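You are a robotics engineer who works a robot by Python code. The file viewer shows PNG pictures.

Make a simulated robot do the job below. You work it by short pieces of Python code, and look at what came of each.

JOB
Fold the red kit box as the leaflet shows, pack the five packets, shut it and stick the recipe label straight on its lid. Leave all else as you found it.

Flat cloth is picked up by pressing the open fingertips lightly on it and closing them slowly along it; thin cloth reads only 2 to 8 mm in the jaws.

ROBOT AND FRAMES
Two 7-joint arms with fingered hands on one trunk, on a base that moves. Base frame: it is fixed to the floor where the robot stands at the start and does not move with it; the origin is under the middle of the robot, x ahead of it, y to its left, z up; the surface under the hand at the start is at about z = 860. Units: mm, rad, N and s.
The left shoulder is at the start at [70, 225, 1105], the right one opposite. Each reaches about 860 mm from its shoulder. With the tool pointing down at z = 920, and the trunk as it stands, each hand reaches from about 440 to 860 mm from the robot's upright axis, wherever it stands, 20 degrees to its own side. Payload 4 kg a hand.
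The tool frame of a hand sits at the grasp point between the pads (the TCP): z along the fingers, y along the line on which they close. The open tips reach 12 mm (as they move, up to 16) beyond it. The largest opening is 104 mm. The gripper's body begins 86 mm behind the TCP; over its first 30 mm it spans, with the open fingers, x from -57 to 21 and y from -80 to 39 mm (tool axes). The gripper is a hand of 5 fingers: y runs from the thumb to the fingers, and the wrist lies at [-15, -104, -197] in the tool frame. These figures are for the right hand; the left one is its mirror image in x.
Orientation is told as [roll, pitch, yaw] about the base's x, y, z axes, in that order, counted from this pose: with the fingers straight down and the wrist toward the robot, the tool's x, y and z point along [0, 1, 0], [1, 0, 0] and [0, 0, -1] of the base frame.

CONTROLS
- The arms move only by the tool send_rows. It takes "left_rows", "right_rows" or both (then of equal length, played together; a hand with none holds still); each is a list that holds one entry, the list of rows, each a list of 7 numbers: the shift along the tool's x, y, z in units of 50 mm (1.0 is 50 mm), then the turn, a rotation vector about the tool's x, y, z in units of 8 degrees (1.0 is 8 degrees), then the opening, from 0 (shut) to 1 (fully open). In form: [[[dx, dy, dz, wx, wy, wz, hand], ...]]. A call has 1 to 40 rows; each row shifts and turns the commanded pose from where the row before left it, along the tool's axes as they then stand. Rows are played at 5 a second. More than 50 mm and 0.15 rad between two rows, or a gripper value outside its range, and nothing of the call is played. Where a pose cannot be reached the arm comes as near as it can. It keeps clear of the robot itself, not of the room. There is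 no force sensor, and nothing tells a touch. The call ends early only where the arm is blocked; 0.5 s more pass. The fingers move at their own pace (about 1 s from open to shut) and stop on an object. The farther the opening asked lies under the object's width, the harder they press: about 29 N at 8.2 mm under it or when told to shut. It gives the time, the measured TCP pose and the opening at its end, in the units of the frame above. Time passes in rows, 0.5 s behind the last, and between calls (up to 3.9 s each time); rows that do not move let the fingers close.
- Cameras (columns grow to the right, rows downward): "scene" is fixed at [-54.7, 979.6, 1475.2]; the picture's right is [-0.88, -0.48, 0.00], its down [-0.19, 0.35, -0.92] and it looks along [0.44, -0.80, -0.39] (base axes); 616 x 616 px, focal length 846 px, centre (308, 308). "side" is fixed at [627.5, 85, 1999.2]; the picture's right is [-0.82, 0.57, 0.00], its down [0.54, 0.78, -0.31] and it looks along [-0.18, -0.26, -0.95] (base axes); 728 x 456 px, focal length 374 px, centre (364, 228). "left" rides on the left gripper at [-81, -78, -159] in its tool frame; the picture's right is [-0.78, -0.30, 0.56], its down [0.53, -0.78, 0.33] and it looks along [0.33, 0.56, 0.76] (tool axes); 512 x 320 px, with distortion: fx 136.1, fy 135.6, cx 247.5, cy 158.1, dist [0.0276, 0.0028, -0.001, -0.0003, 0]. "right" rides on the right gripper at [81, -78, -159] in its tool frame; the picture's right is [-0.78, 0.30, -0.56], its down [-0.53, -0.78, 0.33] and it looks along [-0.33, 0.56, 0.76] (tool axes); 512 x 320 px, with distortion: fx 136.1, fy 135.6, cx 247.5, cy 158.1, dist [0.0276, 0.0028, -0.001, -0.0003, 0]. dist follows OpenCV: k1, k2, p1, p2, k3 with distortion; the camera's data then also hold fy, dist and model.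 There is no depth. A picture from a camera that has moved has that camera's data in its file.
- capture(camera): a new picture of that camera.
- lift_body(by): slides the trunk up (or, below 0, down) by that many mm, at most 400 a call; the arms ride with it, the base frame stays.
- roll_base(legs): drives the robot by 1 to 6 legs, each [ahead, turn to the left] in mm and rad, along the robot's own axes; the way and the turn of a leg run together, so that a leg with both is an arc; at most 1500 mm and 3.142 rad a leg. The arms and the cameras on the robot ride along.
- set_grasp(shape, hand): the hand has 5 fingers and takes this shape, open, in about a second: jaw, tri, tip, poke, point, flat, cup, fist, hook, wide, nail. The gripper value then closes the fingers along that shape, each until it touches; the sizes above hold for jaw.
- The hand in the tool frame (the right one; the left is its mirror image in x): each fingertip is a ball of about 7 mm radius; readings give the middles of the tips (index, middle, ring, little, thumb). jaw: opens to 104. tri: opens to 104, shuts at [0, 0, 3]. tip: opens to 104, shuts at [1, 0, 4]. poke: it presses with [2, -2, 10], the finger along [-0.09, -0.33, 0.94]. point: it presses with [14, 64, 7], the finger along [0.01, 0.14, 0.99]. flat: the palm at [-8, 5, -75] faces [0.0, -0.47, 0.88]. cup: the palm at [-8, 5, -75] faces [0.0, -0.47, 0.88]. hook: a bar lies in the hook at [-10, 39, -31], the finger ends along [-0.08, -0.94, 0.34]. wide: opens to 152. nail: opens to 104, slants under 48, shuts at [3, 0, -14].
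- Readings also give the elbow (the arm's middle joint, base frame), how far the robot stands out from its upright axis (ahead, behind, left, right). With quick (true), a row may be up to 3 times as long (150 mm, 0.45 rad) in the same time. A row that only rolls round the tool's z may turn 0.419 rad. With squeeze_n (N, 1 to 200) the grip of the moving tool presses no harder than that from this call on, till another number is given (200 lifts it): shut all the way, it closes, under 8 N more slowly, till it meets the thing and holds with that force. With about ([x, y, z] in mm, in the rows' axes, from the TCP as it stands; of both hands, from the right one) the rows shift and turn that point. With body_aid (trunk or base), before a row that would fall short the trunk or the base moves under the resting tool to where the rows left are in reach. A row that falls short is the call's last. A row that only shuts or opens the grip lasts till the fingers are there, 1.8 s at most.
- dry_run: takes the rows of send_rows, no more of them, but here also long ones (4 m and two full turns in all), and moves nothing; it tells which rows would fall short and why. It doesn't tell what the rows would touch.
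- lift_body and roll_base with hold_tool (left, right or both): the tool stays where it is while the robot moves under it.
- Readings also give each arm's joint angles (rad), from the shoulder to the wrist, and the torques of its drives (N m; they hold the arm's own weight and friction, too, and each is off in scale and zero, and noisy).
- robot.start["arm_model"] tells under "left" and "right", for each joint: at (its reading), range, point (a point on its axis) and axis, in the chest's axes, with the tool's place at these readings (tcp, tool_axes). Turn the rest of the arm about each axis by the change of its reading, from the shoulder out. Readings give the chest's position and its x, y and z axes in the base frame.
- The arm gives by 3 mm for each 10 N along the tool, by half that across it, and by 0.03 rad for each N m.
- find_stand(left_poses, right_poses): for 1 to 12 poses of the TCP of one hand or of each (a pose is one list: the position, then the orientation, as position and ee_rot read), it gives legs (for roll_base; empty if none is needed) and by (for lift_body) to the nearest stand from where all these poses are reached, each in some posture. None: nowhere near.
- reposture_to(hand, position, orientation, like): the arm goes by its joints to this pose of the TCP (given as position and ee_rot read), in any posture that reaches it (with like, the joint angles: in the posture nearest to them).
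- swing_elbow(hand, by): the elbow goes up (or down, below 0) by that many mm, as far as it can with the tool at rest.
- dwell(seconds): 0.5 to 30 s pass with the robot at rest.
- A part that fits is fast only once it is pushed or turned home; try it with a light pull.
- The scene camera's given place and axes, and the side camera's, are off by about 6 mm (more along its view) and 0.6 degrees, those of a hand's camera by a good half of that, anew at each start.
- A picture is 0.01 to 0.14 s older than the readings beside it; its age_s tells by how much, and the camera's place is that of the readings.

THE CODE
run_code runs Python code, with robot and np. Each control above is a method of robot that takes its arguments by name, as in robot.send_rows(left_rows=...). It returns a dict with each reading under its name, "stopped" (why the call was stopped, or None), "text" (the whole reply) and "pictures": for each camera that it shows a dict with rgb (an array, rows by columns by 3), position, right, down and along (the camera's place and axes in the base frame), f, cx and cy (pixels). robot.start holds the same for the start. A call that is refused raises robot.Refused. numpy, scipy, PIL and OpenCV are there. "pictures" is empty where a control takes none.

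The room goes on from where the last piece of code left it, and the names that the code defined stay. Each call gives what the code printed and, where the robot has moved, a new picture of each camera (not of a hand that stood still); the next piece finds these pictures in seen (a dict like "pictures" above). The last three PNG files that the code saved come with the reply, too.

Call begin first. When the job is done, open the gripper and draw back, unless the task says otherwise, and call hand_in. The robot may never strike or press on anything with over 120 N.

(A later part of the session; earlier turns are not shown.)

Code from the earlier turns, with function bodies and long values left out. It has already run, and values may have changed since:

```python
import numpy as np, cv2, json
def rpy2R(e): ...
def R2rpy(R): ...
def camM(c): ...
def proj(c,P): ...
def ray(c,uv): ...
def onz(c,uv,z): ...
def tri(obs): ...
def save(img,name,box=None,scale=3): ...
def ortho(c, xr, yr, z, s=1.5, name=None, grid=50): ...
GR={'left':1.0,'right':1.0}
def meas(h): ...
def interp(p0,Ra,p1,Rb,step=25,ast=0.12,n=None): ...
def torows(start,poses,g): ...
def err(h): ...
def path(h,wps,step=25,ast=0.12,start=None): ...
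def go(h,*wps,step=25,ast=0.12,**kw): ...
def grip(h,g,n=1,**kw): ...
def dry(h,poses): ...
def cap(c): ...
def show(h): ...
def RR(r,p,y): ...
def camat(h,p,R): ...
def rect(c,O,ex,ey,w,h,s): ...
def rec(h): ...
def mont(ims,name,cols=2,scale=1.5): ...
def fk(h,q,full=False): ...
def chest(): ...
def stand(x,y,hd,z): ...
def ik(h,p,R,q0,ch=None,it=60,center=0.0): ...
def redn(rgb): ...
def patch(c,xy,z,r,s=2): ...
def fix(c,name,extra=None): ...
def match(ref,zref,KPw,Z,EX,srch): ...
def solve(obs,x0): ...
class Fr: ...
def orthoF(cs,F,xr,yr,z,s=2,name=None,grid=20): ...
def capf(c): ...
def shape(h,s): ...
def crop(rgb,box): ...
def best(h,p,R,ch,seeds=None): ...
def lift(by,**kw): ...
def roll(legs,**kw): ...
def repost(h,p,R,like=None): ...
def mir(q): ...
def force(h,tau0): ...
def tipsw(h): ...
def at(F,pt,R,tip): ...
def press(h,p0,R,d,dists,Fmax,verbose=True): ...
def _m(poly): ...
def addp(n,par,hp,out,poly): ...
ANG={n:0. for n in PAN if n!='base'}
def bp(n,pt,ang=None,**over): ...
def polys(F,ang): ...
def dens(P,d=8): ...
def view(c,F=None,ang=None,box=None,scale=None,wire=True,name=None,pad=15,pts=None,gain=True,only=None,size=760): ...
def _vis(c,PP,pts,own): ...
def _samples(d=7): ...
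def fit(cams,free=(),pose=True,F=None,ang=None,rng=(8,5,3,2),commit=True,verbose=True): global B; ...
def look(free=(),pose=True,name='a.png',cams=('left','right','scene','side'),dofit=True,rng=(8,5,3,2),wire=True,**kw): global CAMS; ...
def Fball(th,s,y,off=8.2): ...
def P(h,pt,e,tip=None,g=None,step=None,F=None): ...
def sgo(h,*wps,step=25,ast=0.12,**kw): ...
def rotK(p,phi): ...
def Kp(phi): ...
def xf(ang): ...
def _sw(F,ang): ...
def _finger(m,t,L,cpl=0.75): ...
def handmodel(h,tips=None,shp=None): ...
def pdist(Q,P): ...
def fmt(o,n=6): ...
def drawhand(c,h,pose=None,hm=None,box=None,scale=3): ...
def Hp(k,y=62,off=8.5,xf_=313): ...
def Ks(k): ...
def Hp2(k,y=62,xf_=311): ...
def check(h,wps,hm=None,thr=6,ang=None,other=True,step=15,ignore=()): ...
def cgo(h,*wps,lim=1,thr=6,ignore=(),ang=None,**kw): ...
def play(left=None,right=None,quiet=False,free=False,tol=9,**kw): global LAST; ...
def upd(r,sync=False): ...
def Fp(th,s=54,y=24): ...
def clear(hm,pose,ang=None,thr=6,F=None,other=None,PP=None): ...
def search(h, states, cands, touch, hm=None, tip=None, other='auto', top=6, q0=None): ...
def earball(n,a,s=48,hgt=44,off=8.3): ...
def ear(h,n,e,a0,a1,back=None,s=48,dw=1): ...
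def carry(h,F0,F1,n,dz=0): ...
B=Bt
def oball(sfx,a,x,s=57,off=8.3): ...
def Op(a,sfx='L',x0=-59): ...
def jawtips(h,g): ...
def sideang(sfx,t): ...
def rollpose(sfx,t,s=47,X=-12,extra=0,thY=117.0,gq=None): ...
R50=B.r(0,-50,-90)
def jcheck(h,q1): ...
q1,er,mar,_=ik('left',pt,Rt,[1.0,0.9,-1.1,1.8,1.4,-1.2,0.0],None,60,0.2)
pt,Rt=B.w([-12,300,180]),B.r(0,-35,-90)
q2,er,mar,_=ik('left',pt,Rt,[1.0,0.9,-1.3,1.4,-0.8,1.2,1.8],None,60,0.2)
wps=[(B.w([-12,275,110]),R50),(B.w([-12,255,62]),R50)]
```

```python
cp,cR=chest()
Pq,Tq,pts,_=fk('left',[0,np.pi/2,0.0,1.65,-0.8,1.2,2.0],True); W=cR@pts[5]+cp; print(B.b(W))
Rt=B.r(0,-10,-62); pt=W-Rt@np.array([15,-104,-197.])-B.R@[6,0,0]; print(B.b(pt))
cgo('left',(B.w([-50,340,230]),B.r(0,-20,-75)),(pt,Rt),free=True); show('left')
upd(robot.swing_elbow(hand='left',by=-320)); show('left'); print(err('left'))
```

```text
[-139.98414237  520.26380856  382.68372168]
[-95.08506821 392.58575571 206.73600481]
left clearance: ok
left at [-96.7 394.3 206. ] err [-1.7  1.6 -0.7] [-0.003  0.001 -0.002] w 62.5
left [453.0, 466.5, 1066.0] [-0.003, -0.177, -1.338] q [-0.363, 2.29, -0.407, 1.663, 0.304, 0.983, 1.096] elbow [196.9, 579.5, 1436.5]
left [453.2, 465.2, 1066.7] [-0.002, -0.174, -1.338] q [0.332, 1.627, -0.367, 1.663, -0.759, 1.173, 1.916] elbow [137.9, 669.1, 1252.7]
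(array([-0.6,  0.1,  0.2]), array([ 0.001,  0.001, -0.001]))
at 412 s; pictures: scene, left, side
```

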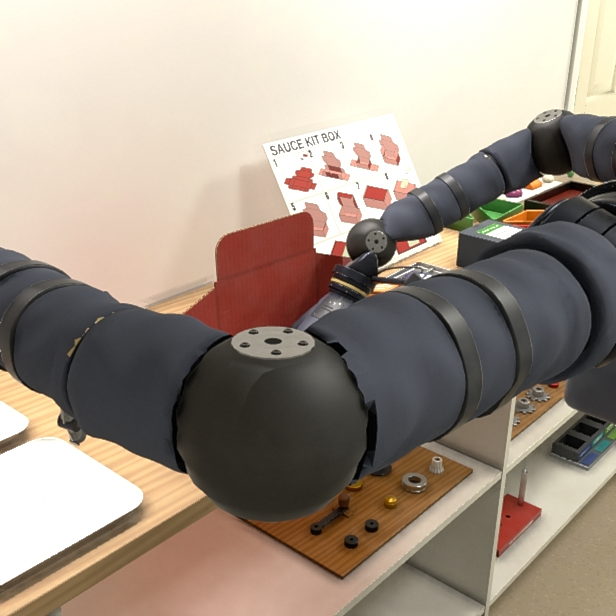

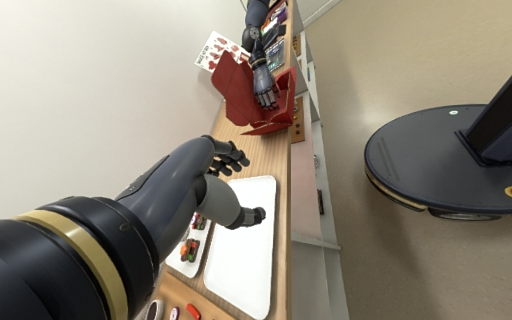

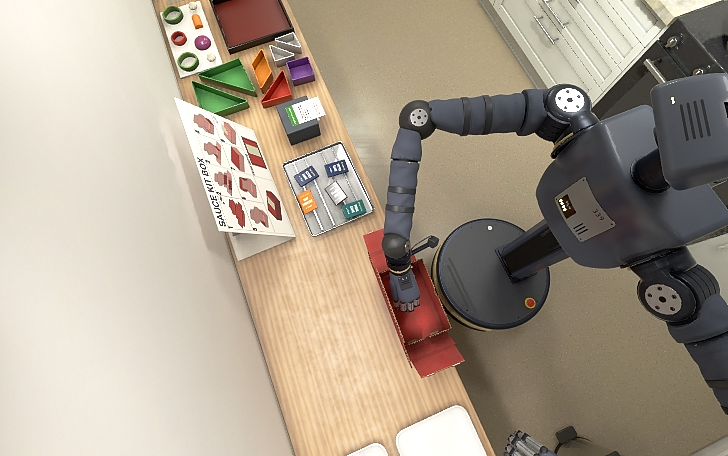

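```python
upd(robot.swing_elbow(hand='left',by=-120)); show('left'); print(err('left'))
wps=[(B.w([-50,340,130]),B.r(0,-30,-78)),(B.w([-12,275,100]),R50),(B.w([-12,255,62]),R50)]
print(dry('left',path('left',wps,20)))
```

```text
left [453.9, 466.9, 1065.9] [-0.002, -0.176, -1.338] q [0.332, 1.627, -0.367, 1.663, -0.759, 1.173, 1.916] elbow [137.9, 669.1, 1252.7]
(array([ 0.1,  1.8, -0.6]), array([-0.001,  0.001, -0.001]))
every row is in reach
left fingertips at the last pose, as now bent (base frame): [[488.0, 285.0, 949.0], [504.0, 281.0, 949.0], [522.0, 279.0, 952.0], [538.0, 283.0, 961.0], [506.0, 333.0, 891.0]]
at 415 s; pictures: scene, side
```

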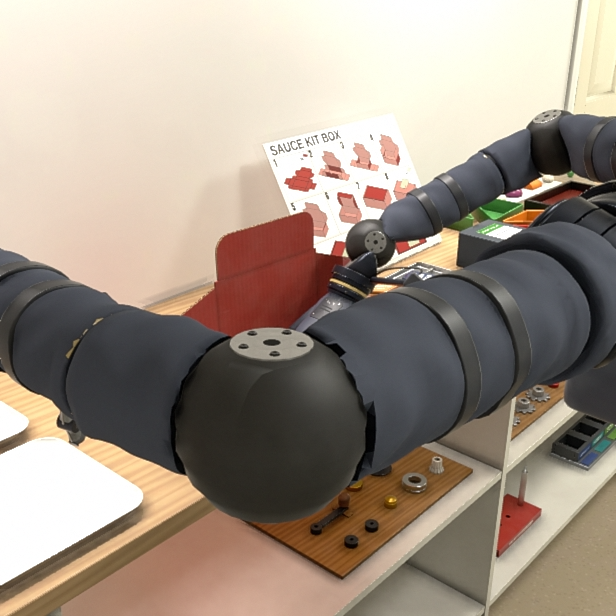

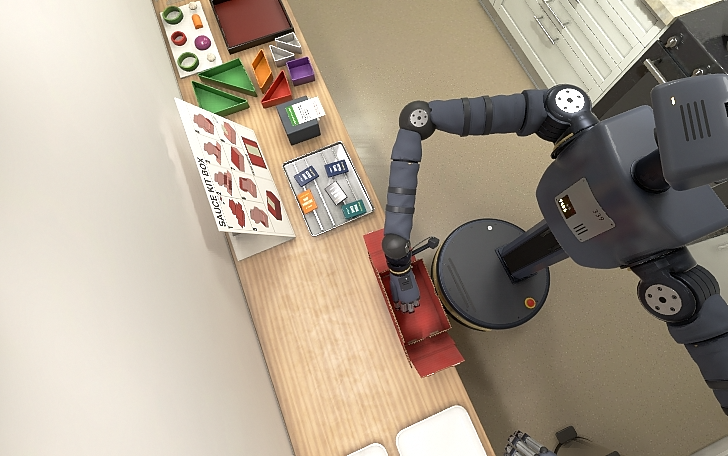

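```python
cgo('left',*wps,free=True,step=20); show('left')
look(['oL','iL','F','K'],name='b.png')
def rollrun(sfx,ts,**kw):
    h='left' if sfx=='L' else 'right'; g=GR[h]; out=[]
    for t in ts:
        w,a,pit=rollpose(sfx,t,**kw)
        if abs(w[2]-g)>=0.032: g=w[2]
        w,a,pit=rollpose(sfx,t,gq=g,**kw); out.append(w)
    t_=dry(h,out[:40])
    if not t_.startswith('every'): print(t_); raise RuntimeError
    play(**{h:out}); ANG.update(a)
sgo('left',rollpose('L',-46)[0],step=8)
rollrun('L',np.arange(-43,0.1,43/16))
LS=['base','oL','rL','iL','feL','keL']
look(['oL','rL','iL'],name='a.png',only=LS,pad=30)
```

```text
left clearance: ok
left at [-12.4 256.4  61.7] err [-0.4  1.5 -0.3] [-0.002  0.     0.   ] w 62.5
left [500.0, 311.9, 921.7] [-0.001, -0.875, -1.824] q [0.695, 0.688, -0.527, 0.766, -0.808, 1.784, 1.34] elbow [272.6, 511.5, 1048.0]
fit Fr(446.2,57.4,-14.50deg) in T0 [-77.5 -37.5] inl 816 / 1010 {'oL': (np.float64(53.6), 83, 108), 'iL': (np.float64(0.5), 100, 117), 'F': (np.float64(86.7), 128, 148), 'K': (np.float64(85.9), 46, 62)}
left at [-11.8 229.3  53.2] err [0.2 0.5 0.1] [0. 0. 0.] w 62.5
left at [-10.2 123.3  95.1] err [ 1.8  1.4 -0.1] [-0.001 -0.     0.   ] w 62.2
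fit Fr(446.3,57.6,-14.45deg) in T0 [-77.5 -37.3] inl 748 / 933 {'oL': (np.float64(89.8), 72, 99), 'rL': (np.float64(19.4), 6, 7), 'iL': (np.float64(6.8), 91, 111)}
at 423 s; pictures: scene, left, side, b.png, a.png
```

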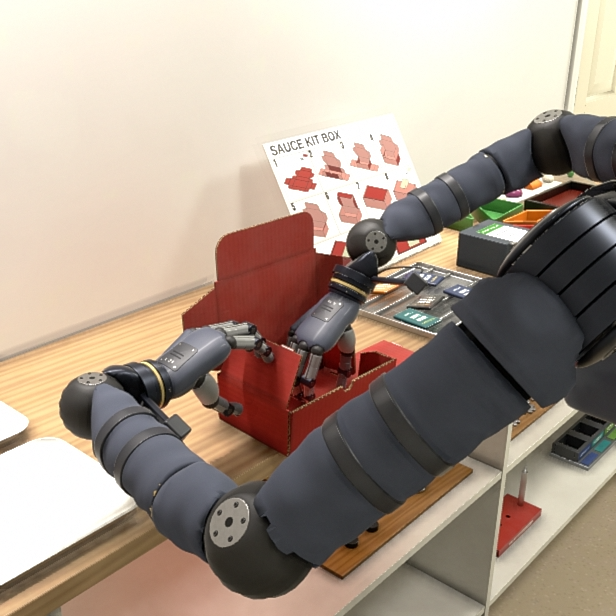

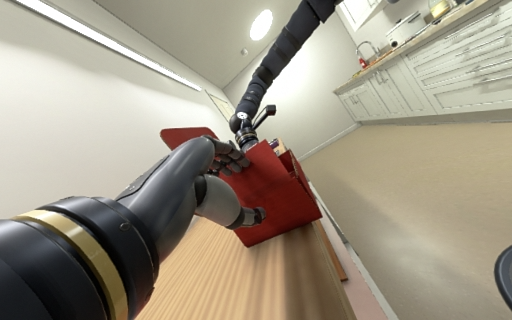

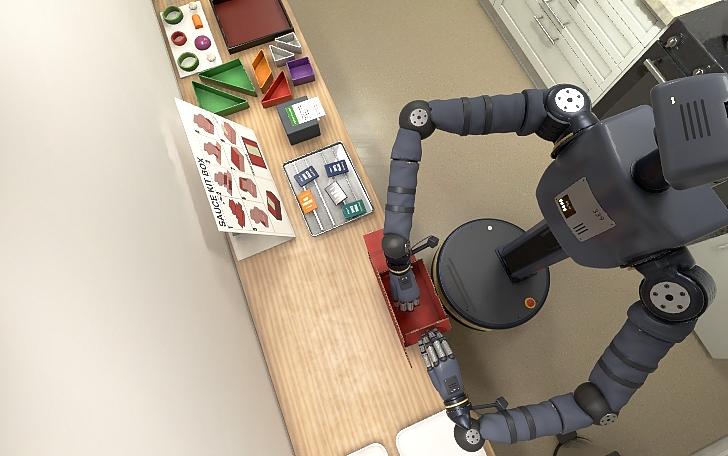

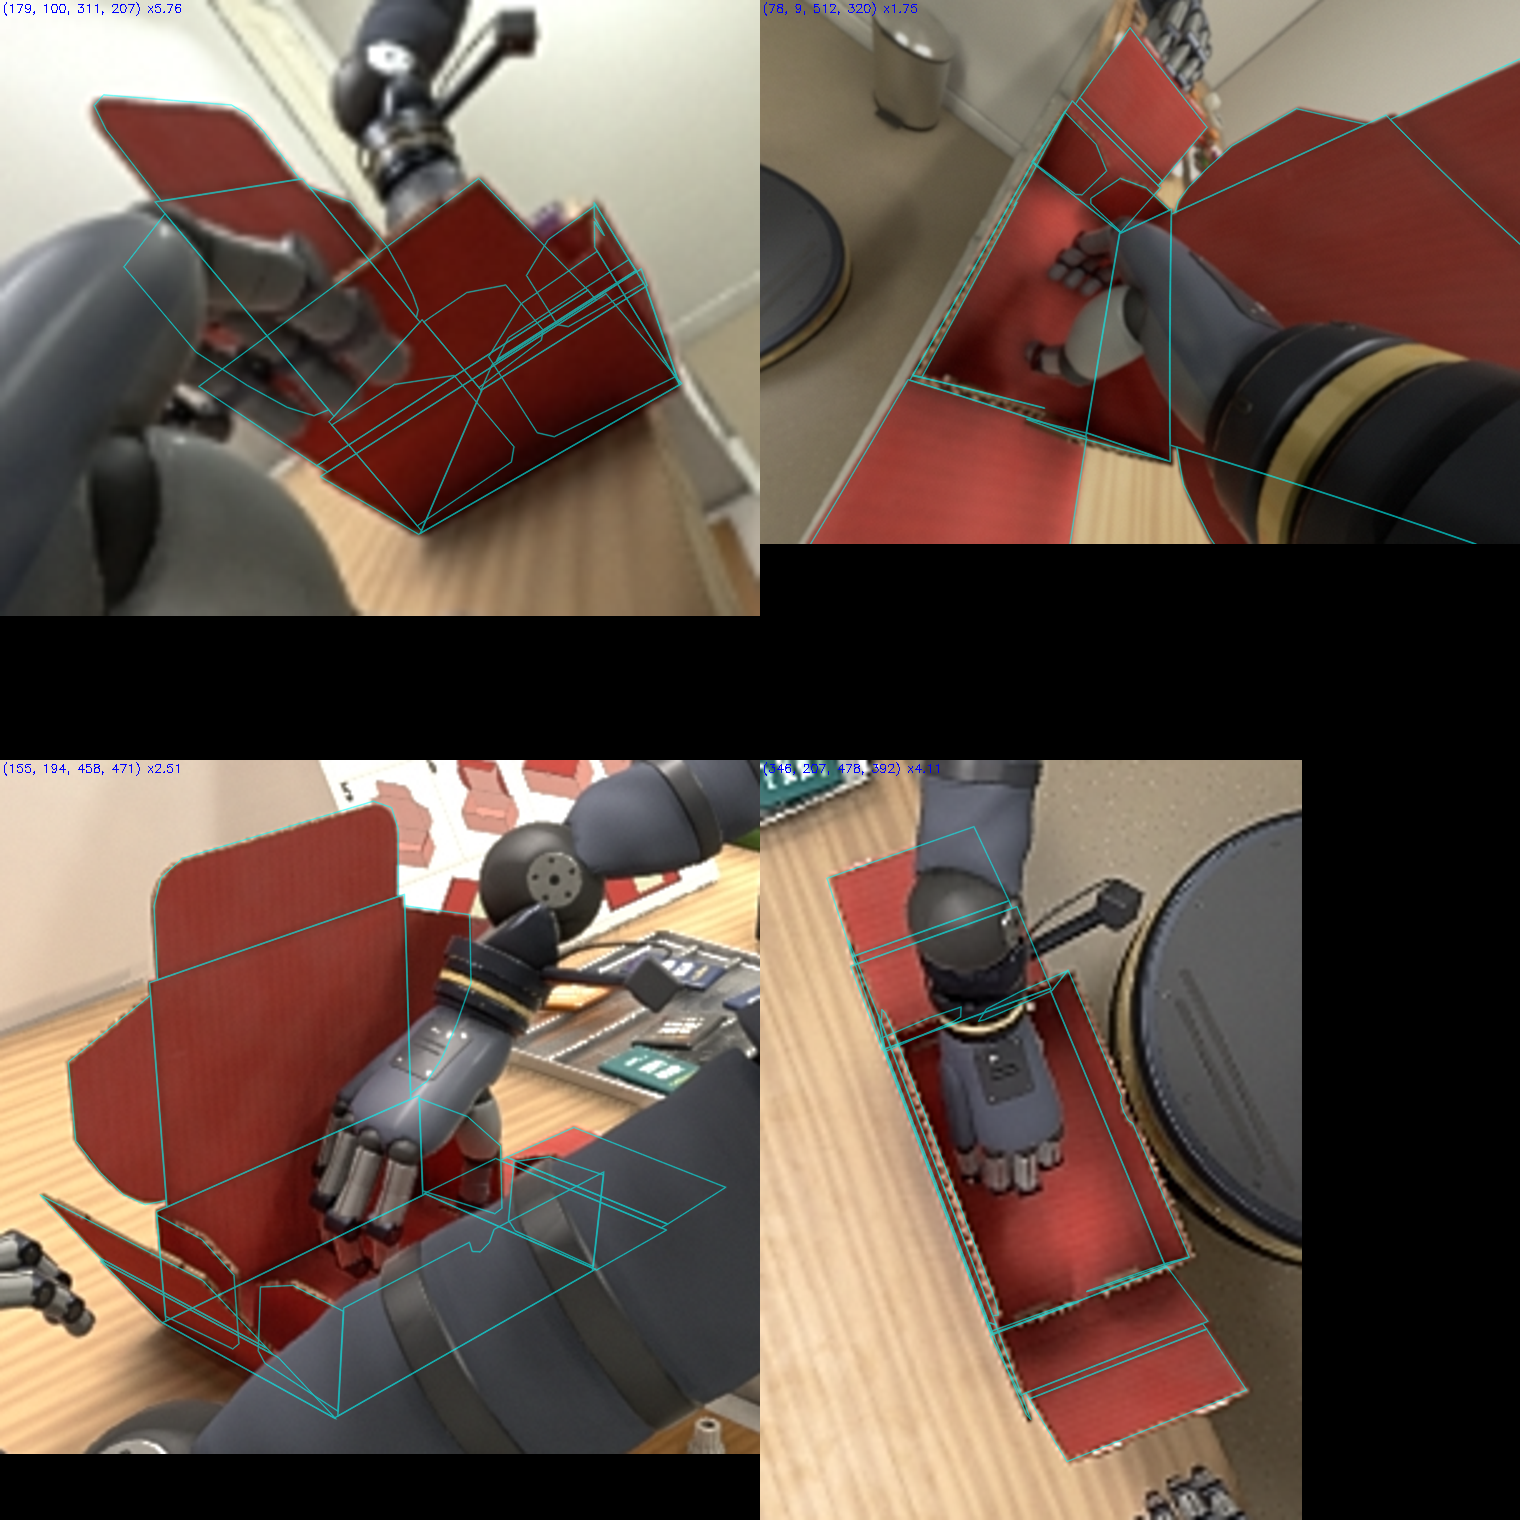

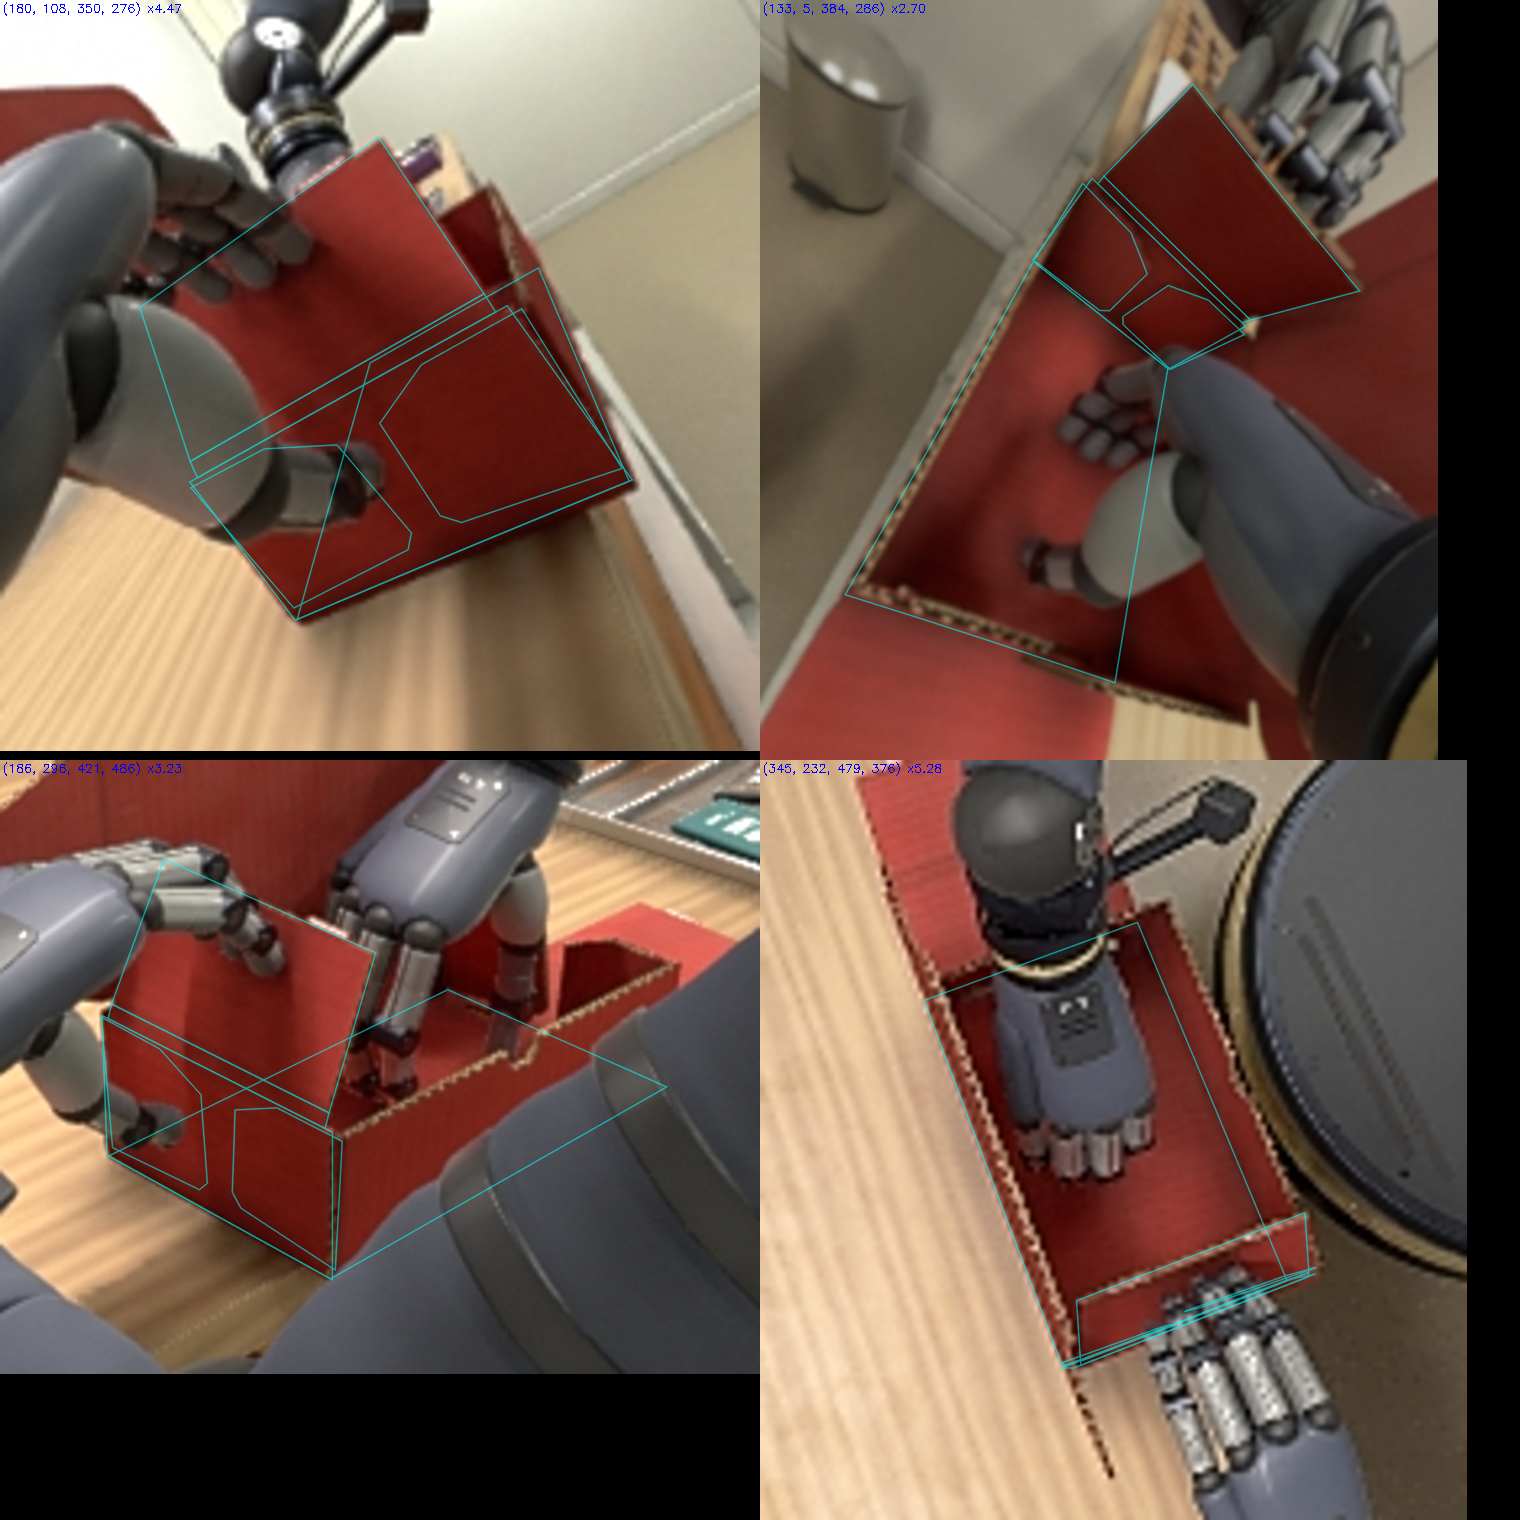

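```python
rollrun('L',np.arange(5,65.1,5))
look(['oL','rL','iL'],name='a.png',only=LS,pad=30)
rollrun('L',np.arange(70,110.1,5))
look(['oL','rL','iL'],name='b.png',only=LS,pad=30)
```

```text
left at [-9.9 88.9 68.5] err [ 2.1 -0.4  1.3] [ 0.    -0.001 -0.001] w 53.2
fit Fr(446.2,57.5,-14.36deg) in T0 [-77.5 -37.4] inl 719 / 901 {'oL': (np.float64(89.3), 53, 78), 'rL': (np.float64(77.0), 33, 38), 'iL': (np.float64(9.3), 80, 100)}
left at [-10.   89.9  49.3] err [ 1.9 -1.2  0.8] [-0.    -0.002  0.   ] w 40.4
fit Fr(445.8,57.1,-14.44deg) in T0 [-77.9 -37.8] inl 531 / 675 {'oL': (np.float64(89.4), 21, 30), 'rL': (np.float64(118.1), 23, 27), 'iL': (np.float64(13.9), 39, 56)}
at 428 s; pictures: scene, left, side, a.png, b.png
```

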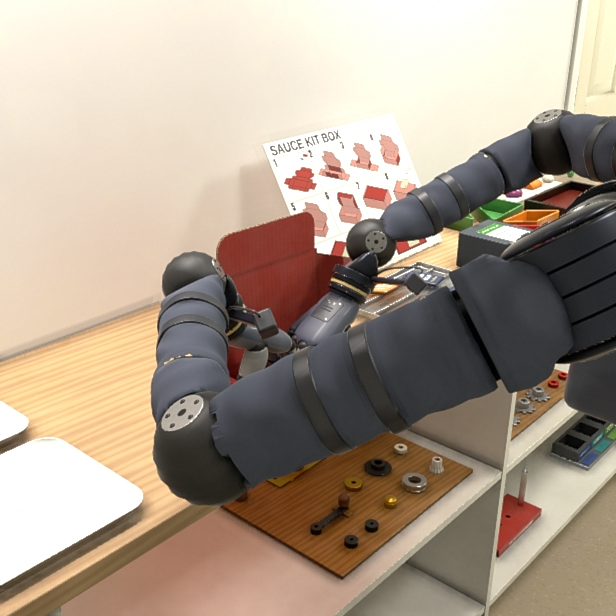

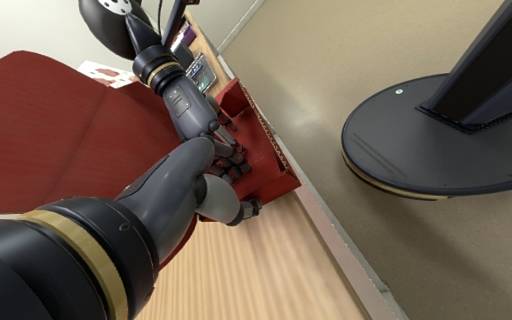

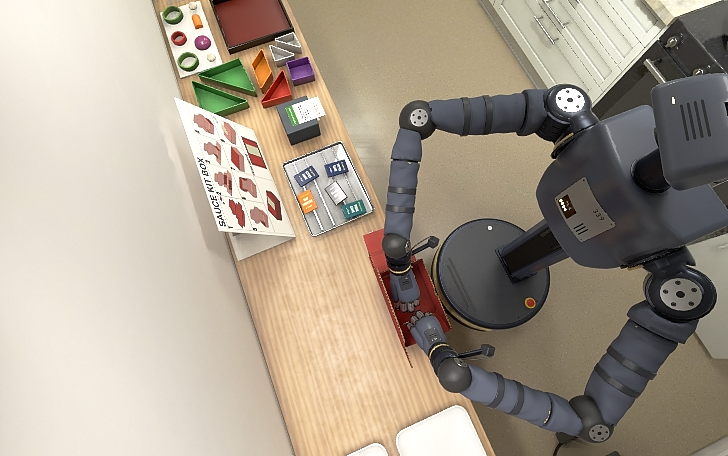

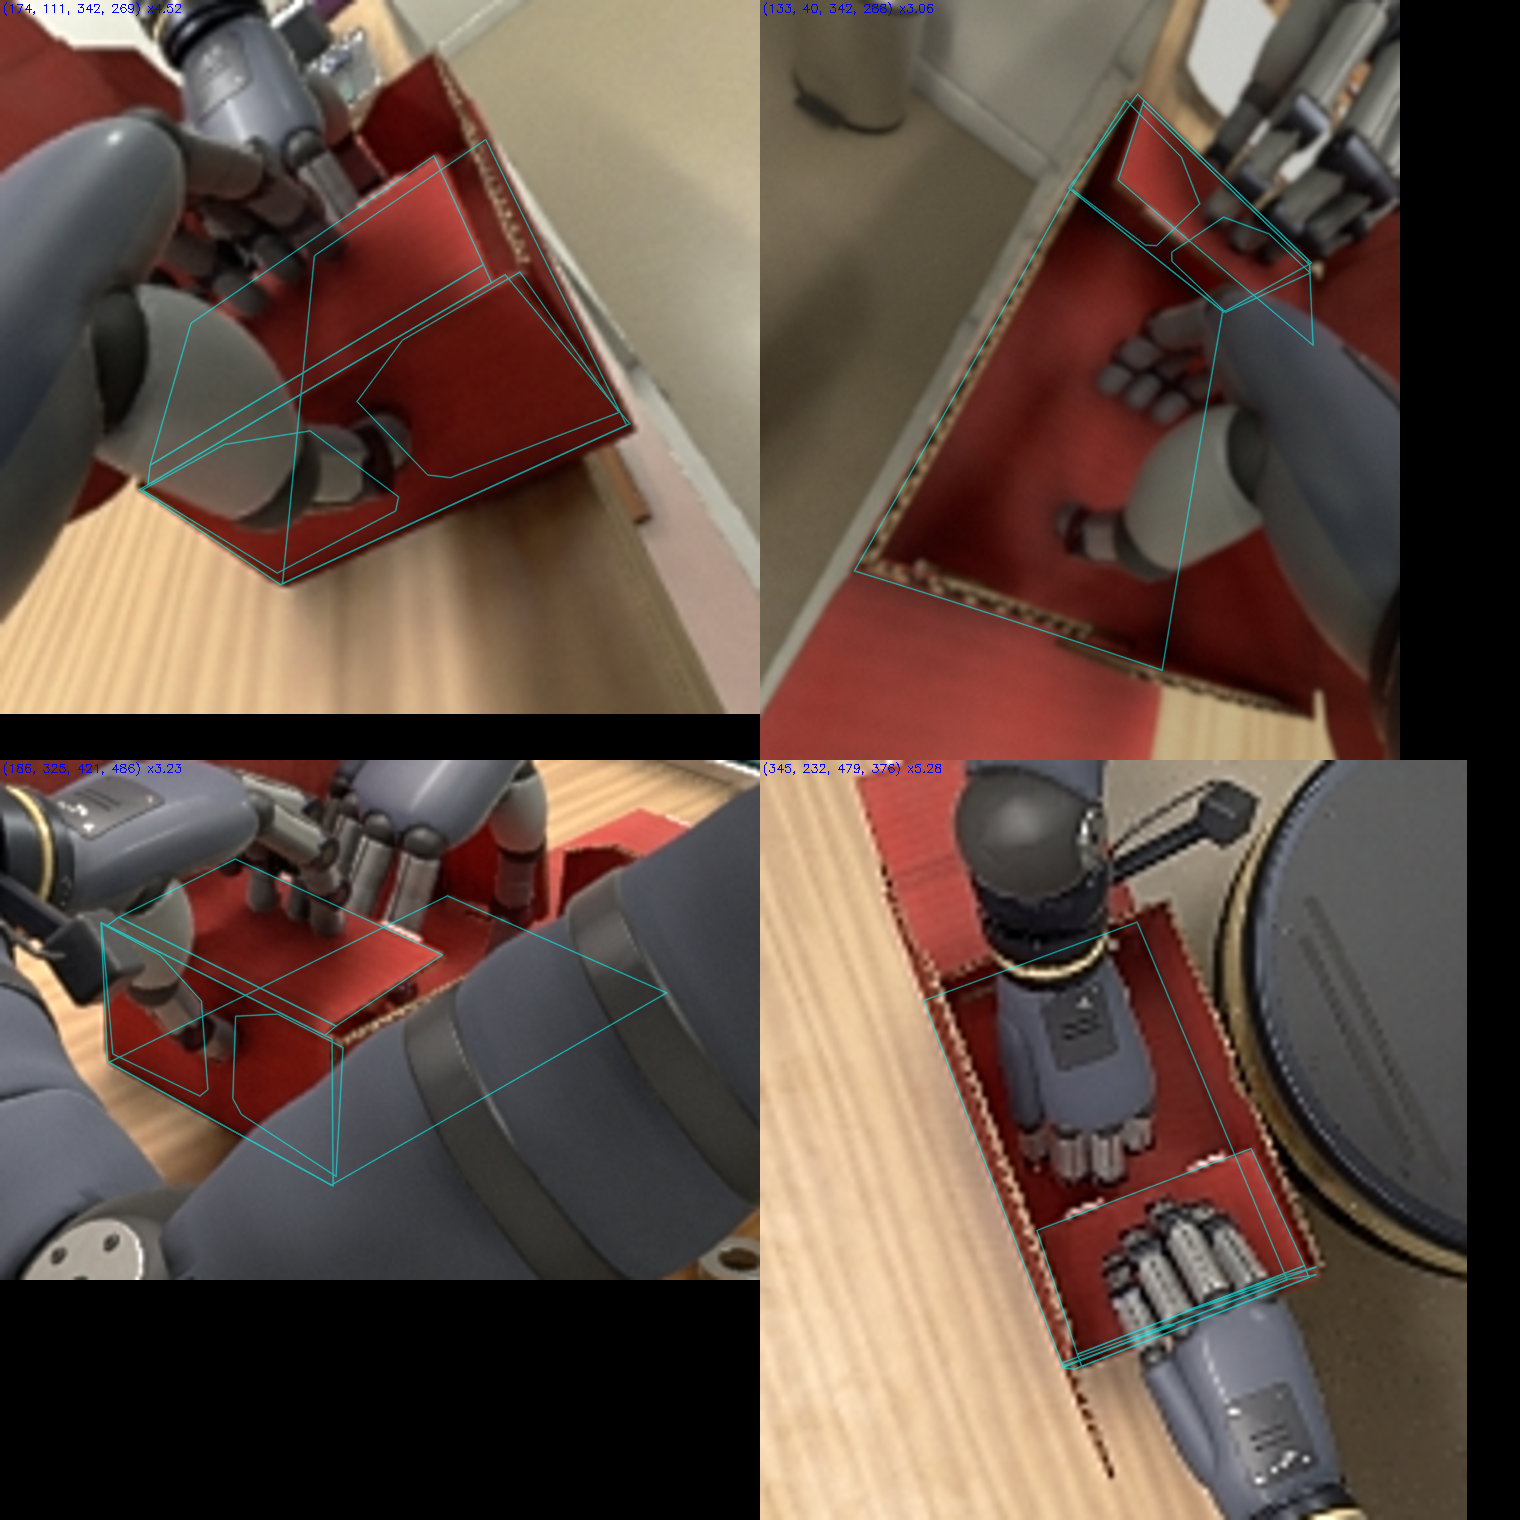

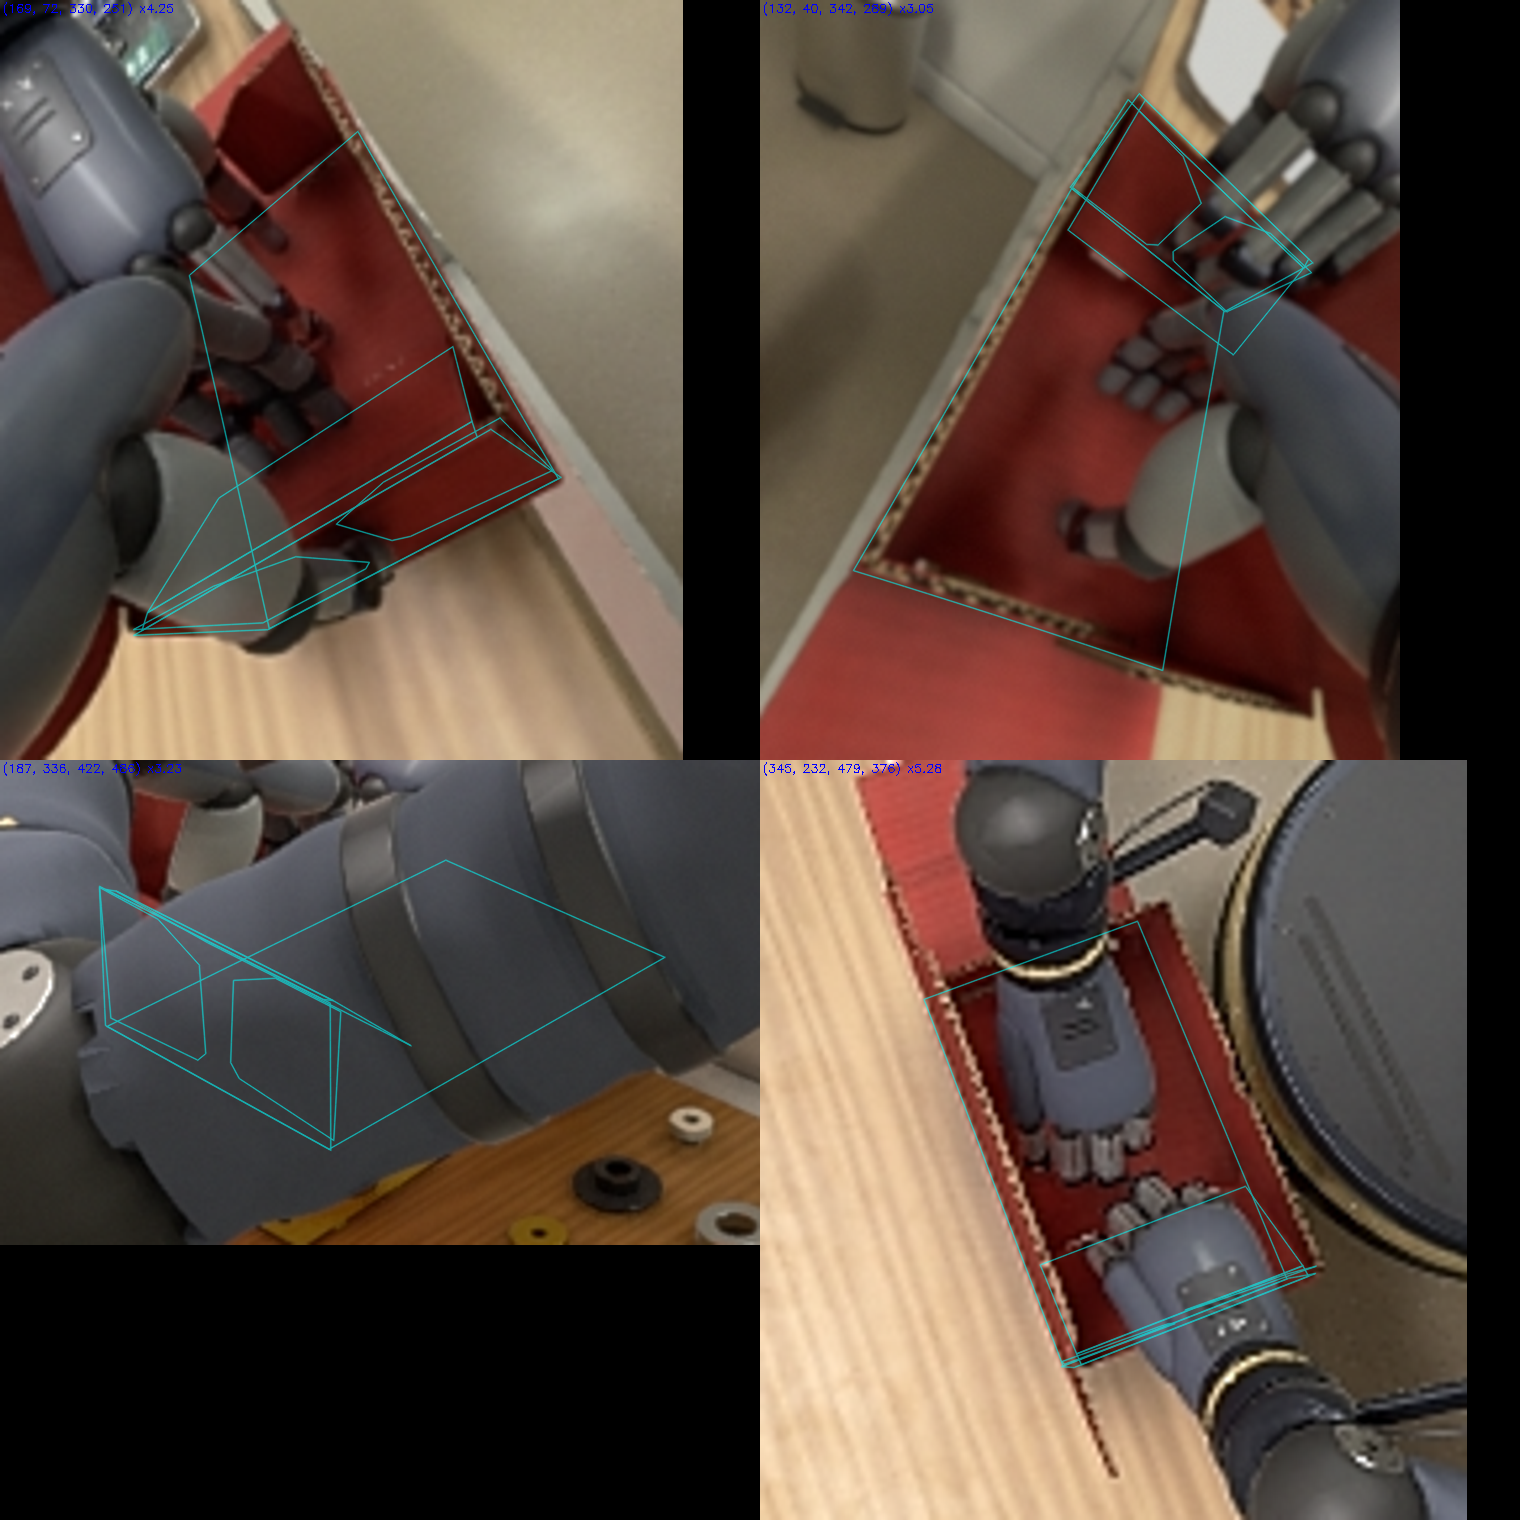

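```python
import time, inspect
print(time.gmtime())
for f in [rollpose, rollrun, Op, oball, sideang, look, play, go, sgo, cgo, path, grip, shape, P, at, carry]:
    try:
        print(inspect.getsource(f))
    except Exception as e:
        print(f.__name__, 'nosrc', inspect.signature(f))
print(ANG, B.__dict__)
show()
```

```text
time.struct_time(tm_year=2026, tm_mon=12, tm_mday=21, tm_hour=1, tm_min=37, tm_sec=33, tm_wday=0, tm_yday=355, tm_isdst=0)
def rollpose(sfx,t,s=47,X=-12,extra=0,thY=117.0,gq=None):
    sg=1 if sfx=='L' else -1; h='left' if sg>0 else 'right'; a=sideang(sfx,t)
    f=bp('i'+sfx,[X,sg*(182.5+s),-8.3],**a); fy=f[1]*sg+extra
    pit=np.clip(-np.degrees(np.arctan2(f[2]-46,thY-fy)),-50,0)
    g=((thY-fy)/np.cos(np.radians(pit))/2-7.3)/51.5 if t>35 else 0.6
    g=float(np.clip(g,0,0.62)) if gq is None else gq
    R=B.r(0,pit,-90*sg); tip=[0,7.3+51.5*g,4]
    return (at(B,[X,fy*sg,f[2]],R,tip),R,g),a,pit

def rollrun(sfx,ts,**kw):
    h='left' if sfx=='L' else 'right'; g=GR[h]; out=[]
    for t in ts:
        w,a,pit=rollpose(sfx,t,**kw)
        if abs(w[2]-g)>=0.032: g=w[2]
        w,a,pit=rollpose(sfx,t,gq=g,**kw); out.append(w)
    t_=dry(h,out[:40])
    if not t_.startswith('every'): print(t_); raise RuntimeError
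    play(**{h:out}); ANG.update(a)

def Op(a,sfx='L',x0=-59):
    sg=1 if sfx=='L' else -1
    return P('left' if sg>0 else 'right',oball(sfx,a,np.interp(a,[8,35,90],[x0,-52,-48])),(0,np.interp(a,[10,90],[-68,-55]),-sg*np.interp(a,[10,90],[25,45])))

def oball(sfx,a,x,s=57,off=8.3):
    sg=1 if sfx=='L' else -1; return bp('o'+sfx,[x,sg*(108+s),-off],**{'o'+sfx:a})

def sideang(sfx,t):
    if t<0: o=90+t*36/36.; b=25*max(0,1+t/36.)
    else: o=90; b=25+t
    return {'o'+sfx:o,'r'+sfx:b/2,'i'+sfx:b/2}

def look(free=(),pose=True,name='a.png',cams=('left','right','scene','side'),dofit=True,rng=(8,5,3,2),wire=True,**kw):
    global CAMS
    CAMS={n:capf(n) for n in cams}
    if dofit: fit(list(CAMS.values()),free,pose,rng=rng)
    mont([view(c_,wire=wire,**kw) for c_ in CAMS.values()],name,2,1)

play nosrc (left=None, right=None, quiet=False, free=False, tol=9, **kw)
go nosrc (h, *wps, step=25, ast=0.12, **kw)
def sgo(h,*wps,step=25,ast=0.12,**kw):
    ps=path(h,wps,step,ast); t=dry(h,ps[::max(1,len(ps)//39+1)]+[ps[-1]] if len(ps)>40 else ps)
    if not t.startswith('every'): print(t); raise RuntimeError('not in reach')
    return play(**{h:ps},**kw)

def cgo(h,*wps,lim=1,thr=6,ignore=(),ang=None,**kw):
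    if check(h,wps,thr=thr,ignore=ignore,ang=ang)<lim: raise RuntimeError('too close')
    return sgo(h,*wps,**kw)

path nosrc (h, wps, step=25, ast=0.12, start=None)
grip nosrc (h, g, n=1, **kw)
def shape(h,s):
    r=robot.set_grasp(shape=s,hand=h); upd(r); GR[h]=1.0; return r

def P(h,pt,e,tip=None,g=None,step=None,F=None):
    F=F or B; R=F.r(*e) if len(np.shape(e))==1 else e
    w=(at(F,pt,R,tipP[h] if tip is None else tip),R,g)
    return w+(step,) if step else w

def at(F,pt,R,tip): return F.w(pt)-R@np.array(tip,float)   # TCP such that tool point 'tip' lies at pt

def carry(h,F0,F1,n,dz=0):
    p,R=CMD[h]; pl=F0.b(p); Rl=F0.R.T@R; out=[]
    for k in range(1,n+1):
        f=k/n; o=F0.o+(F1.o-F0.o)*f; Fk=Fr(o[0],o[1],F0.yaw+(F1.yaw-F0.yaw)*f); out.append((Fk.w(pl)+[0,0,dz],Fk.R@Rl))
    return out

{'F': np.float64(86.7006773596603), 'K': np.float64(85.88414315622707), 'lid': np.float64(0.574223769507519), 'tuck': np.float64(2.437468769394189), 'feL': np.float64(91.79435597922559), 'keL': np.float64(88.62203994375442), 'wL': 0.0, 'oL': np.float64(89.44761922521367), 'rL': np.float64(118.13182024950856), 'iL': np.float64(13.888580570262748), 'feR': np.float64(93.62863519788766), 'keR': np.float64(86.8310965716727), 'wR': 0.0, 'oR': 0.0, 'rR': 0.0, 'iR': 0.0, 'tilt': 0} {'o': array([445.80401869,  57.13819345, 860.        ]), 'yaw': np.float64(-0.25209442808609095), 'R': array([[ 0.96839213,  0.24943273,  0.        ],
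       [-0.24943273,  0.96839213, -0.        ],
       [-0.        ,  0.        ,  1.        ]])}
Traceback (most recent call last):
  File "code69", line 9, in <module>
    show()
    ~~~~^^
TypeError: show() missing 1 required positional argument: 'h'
at 428 s; pictures: none, as the robot has not moved
```

```python
for t in np.arange(110,155.1,5):
    w,a,pit=rollpose('L',t); print(t, B.b(w[0]).round(1), round(w[2],2), round(pit,1))
print(GR)
rollrun('L',np.arange(115,140.1,5))
look(['oL','rL','iL'],name='a.png')
print(ANG)
```

```text
110.0 [-12.   89.9  48.5] 0.38 0.0
115.0 [-12.   91.2  45. ] 0.36 0.0
120.0 [-12.   92.5  41.6] 0.33 0.0
125.0 [-12.   94.   38.5] 0.3 0.0
130.0 [-12.   95.6  35.7] 0.27 0.0
135.0 [-12.   97.4  33.2] 0.24 0.0
140.0 [-12.   99.2  31. ] 0.2 0.0
145.0 [-12.  101.1  29.1] 0.17 0.0
150.0 [-12.  103.1  27.6] 0.13 0.0
155.0 [-12.  105.1  26.4] 0.09 0.0
{'left': 0.40463114304348746, 'right': 0.5}
left at [-10.1 100.7  37.2] err [1.9 1.5 6.2] [ 0.001 -0.007  0.004] w 25.1
fit Fr(445.4,56.9,-14.22deg) in T0 [-78.2 -38.2] inl 548 / 691 {'oL': (np.float64(87.3), 17, 25), 'rL': (np.float64(79.6), 26, 26), 'iL': (np.float64(77.8), 59, 71)}
{'F': np.float64(86.7006773596603), 'K': np.float64(85.88414315622707), 'lid': np.float64(0.574223769507519), 'tuck': np.float64(2.437468769394189), 'feL': np.float64(91.79435597922559), 'keL': np.float64(88.62203994375442), 'wL': 0.0, 'oL': np.float64(87.28687382462124), 'rL': np.float64(79.59185568468101), 'iL': np.float64(77.83841760711329), 'feR': np.float64(93.62863519788766), 'keR': np.float64(86.8310965716727), 'wR': 0.0, 'oR': 0.0, 'rR': 0.0, 'iR': 0.0, 'tilt': 0}
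at 430 s; pictures: scene, left, side, a.png
```

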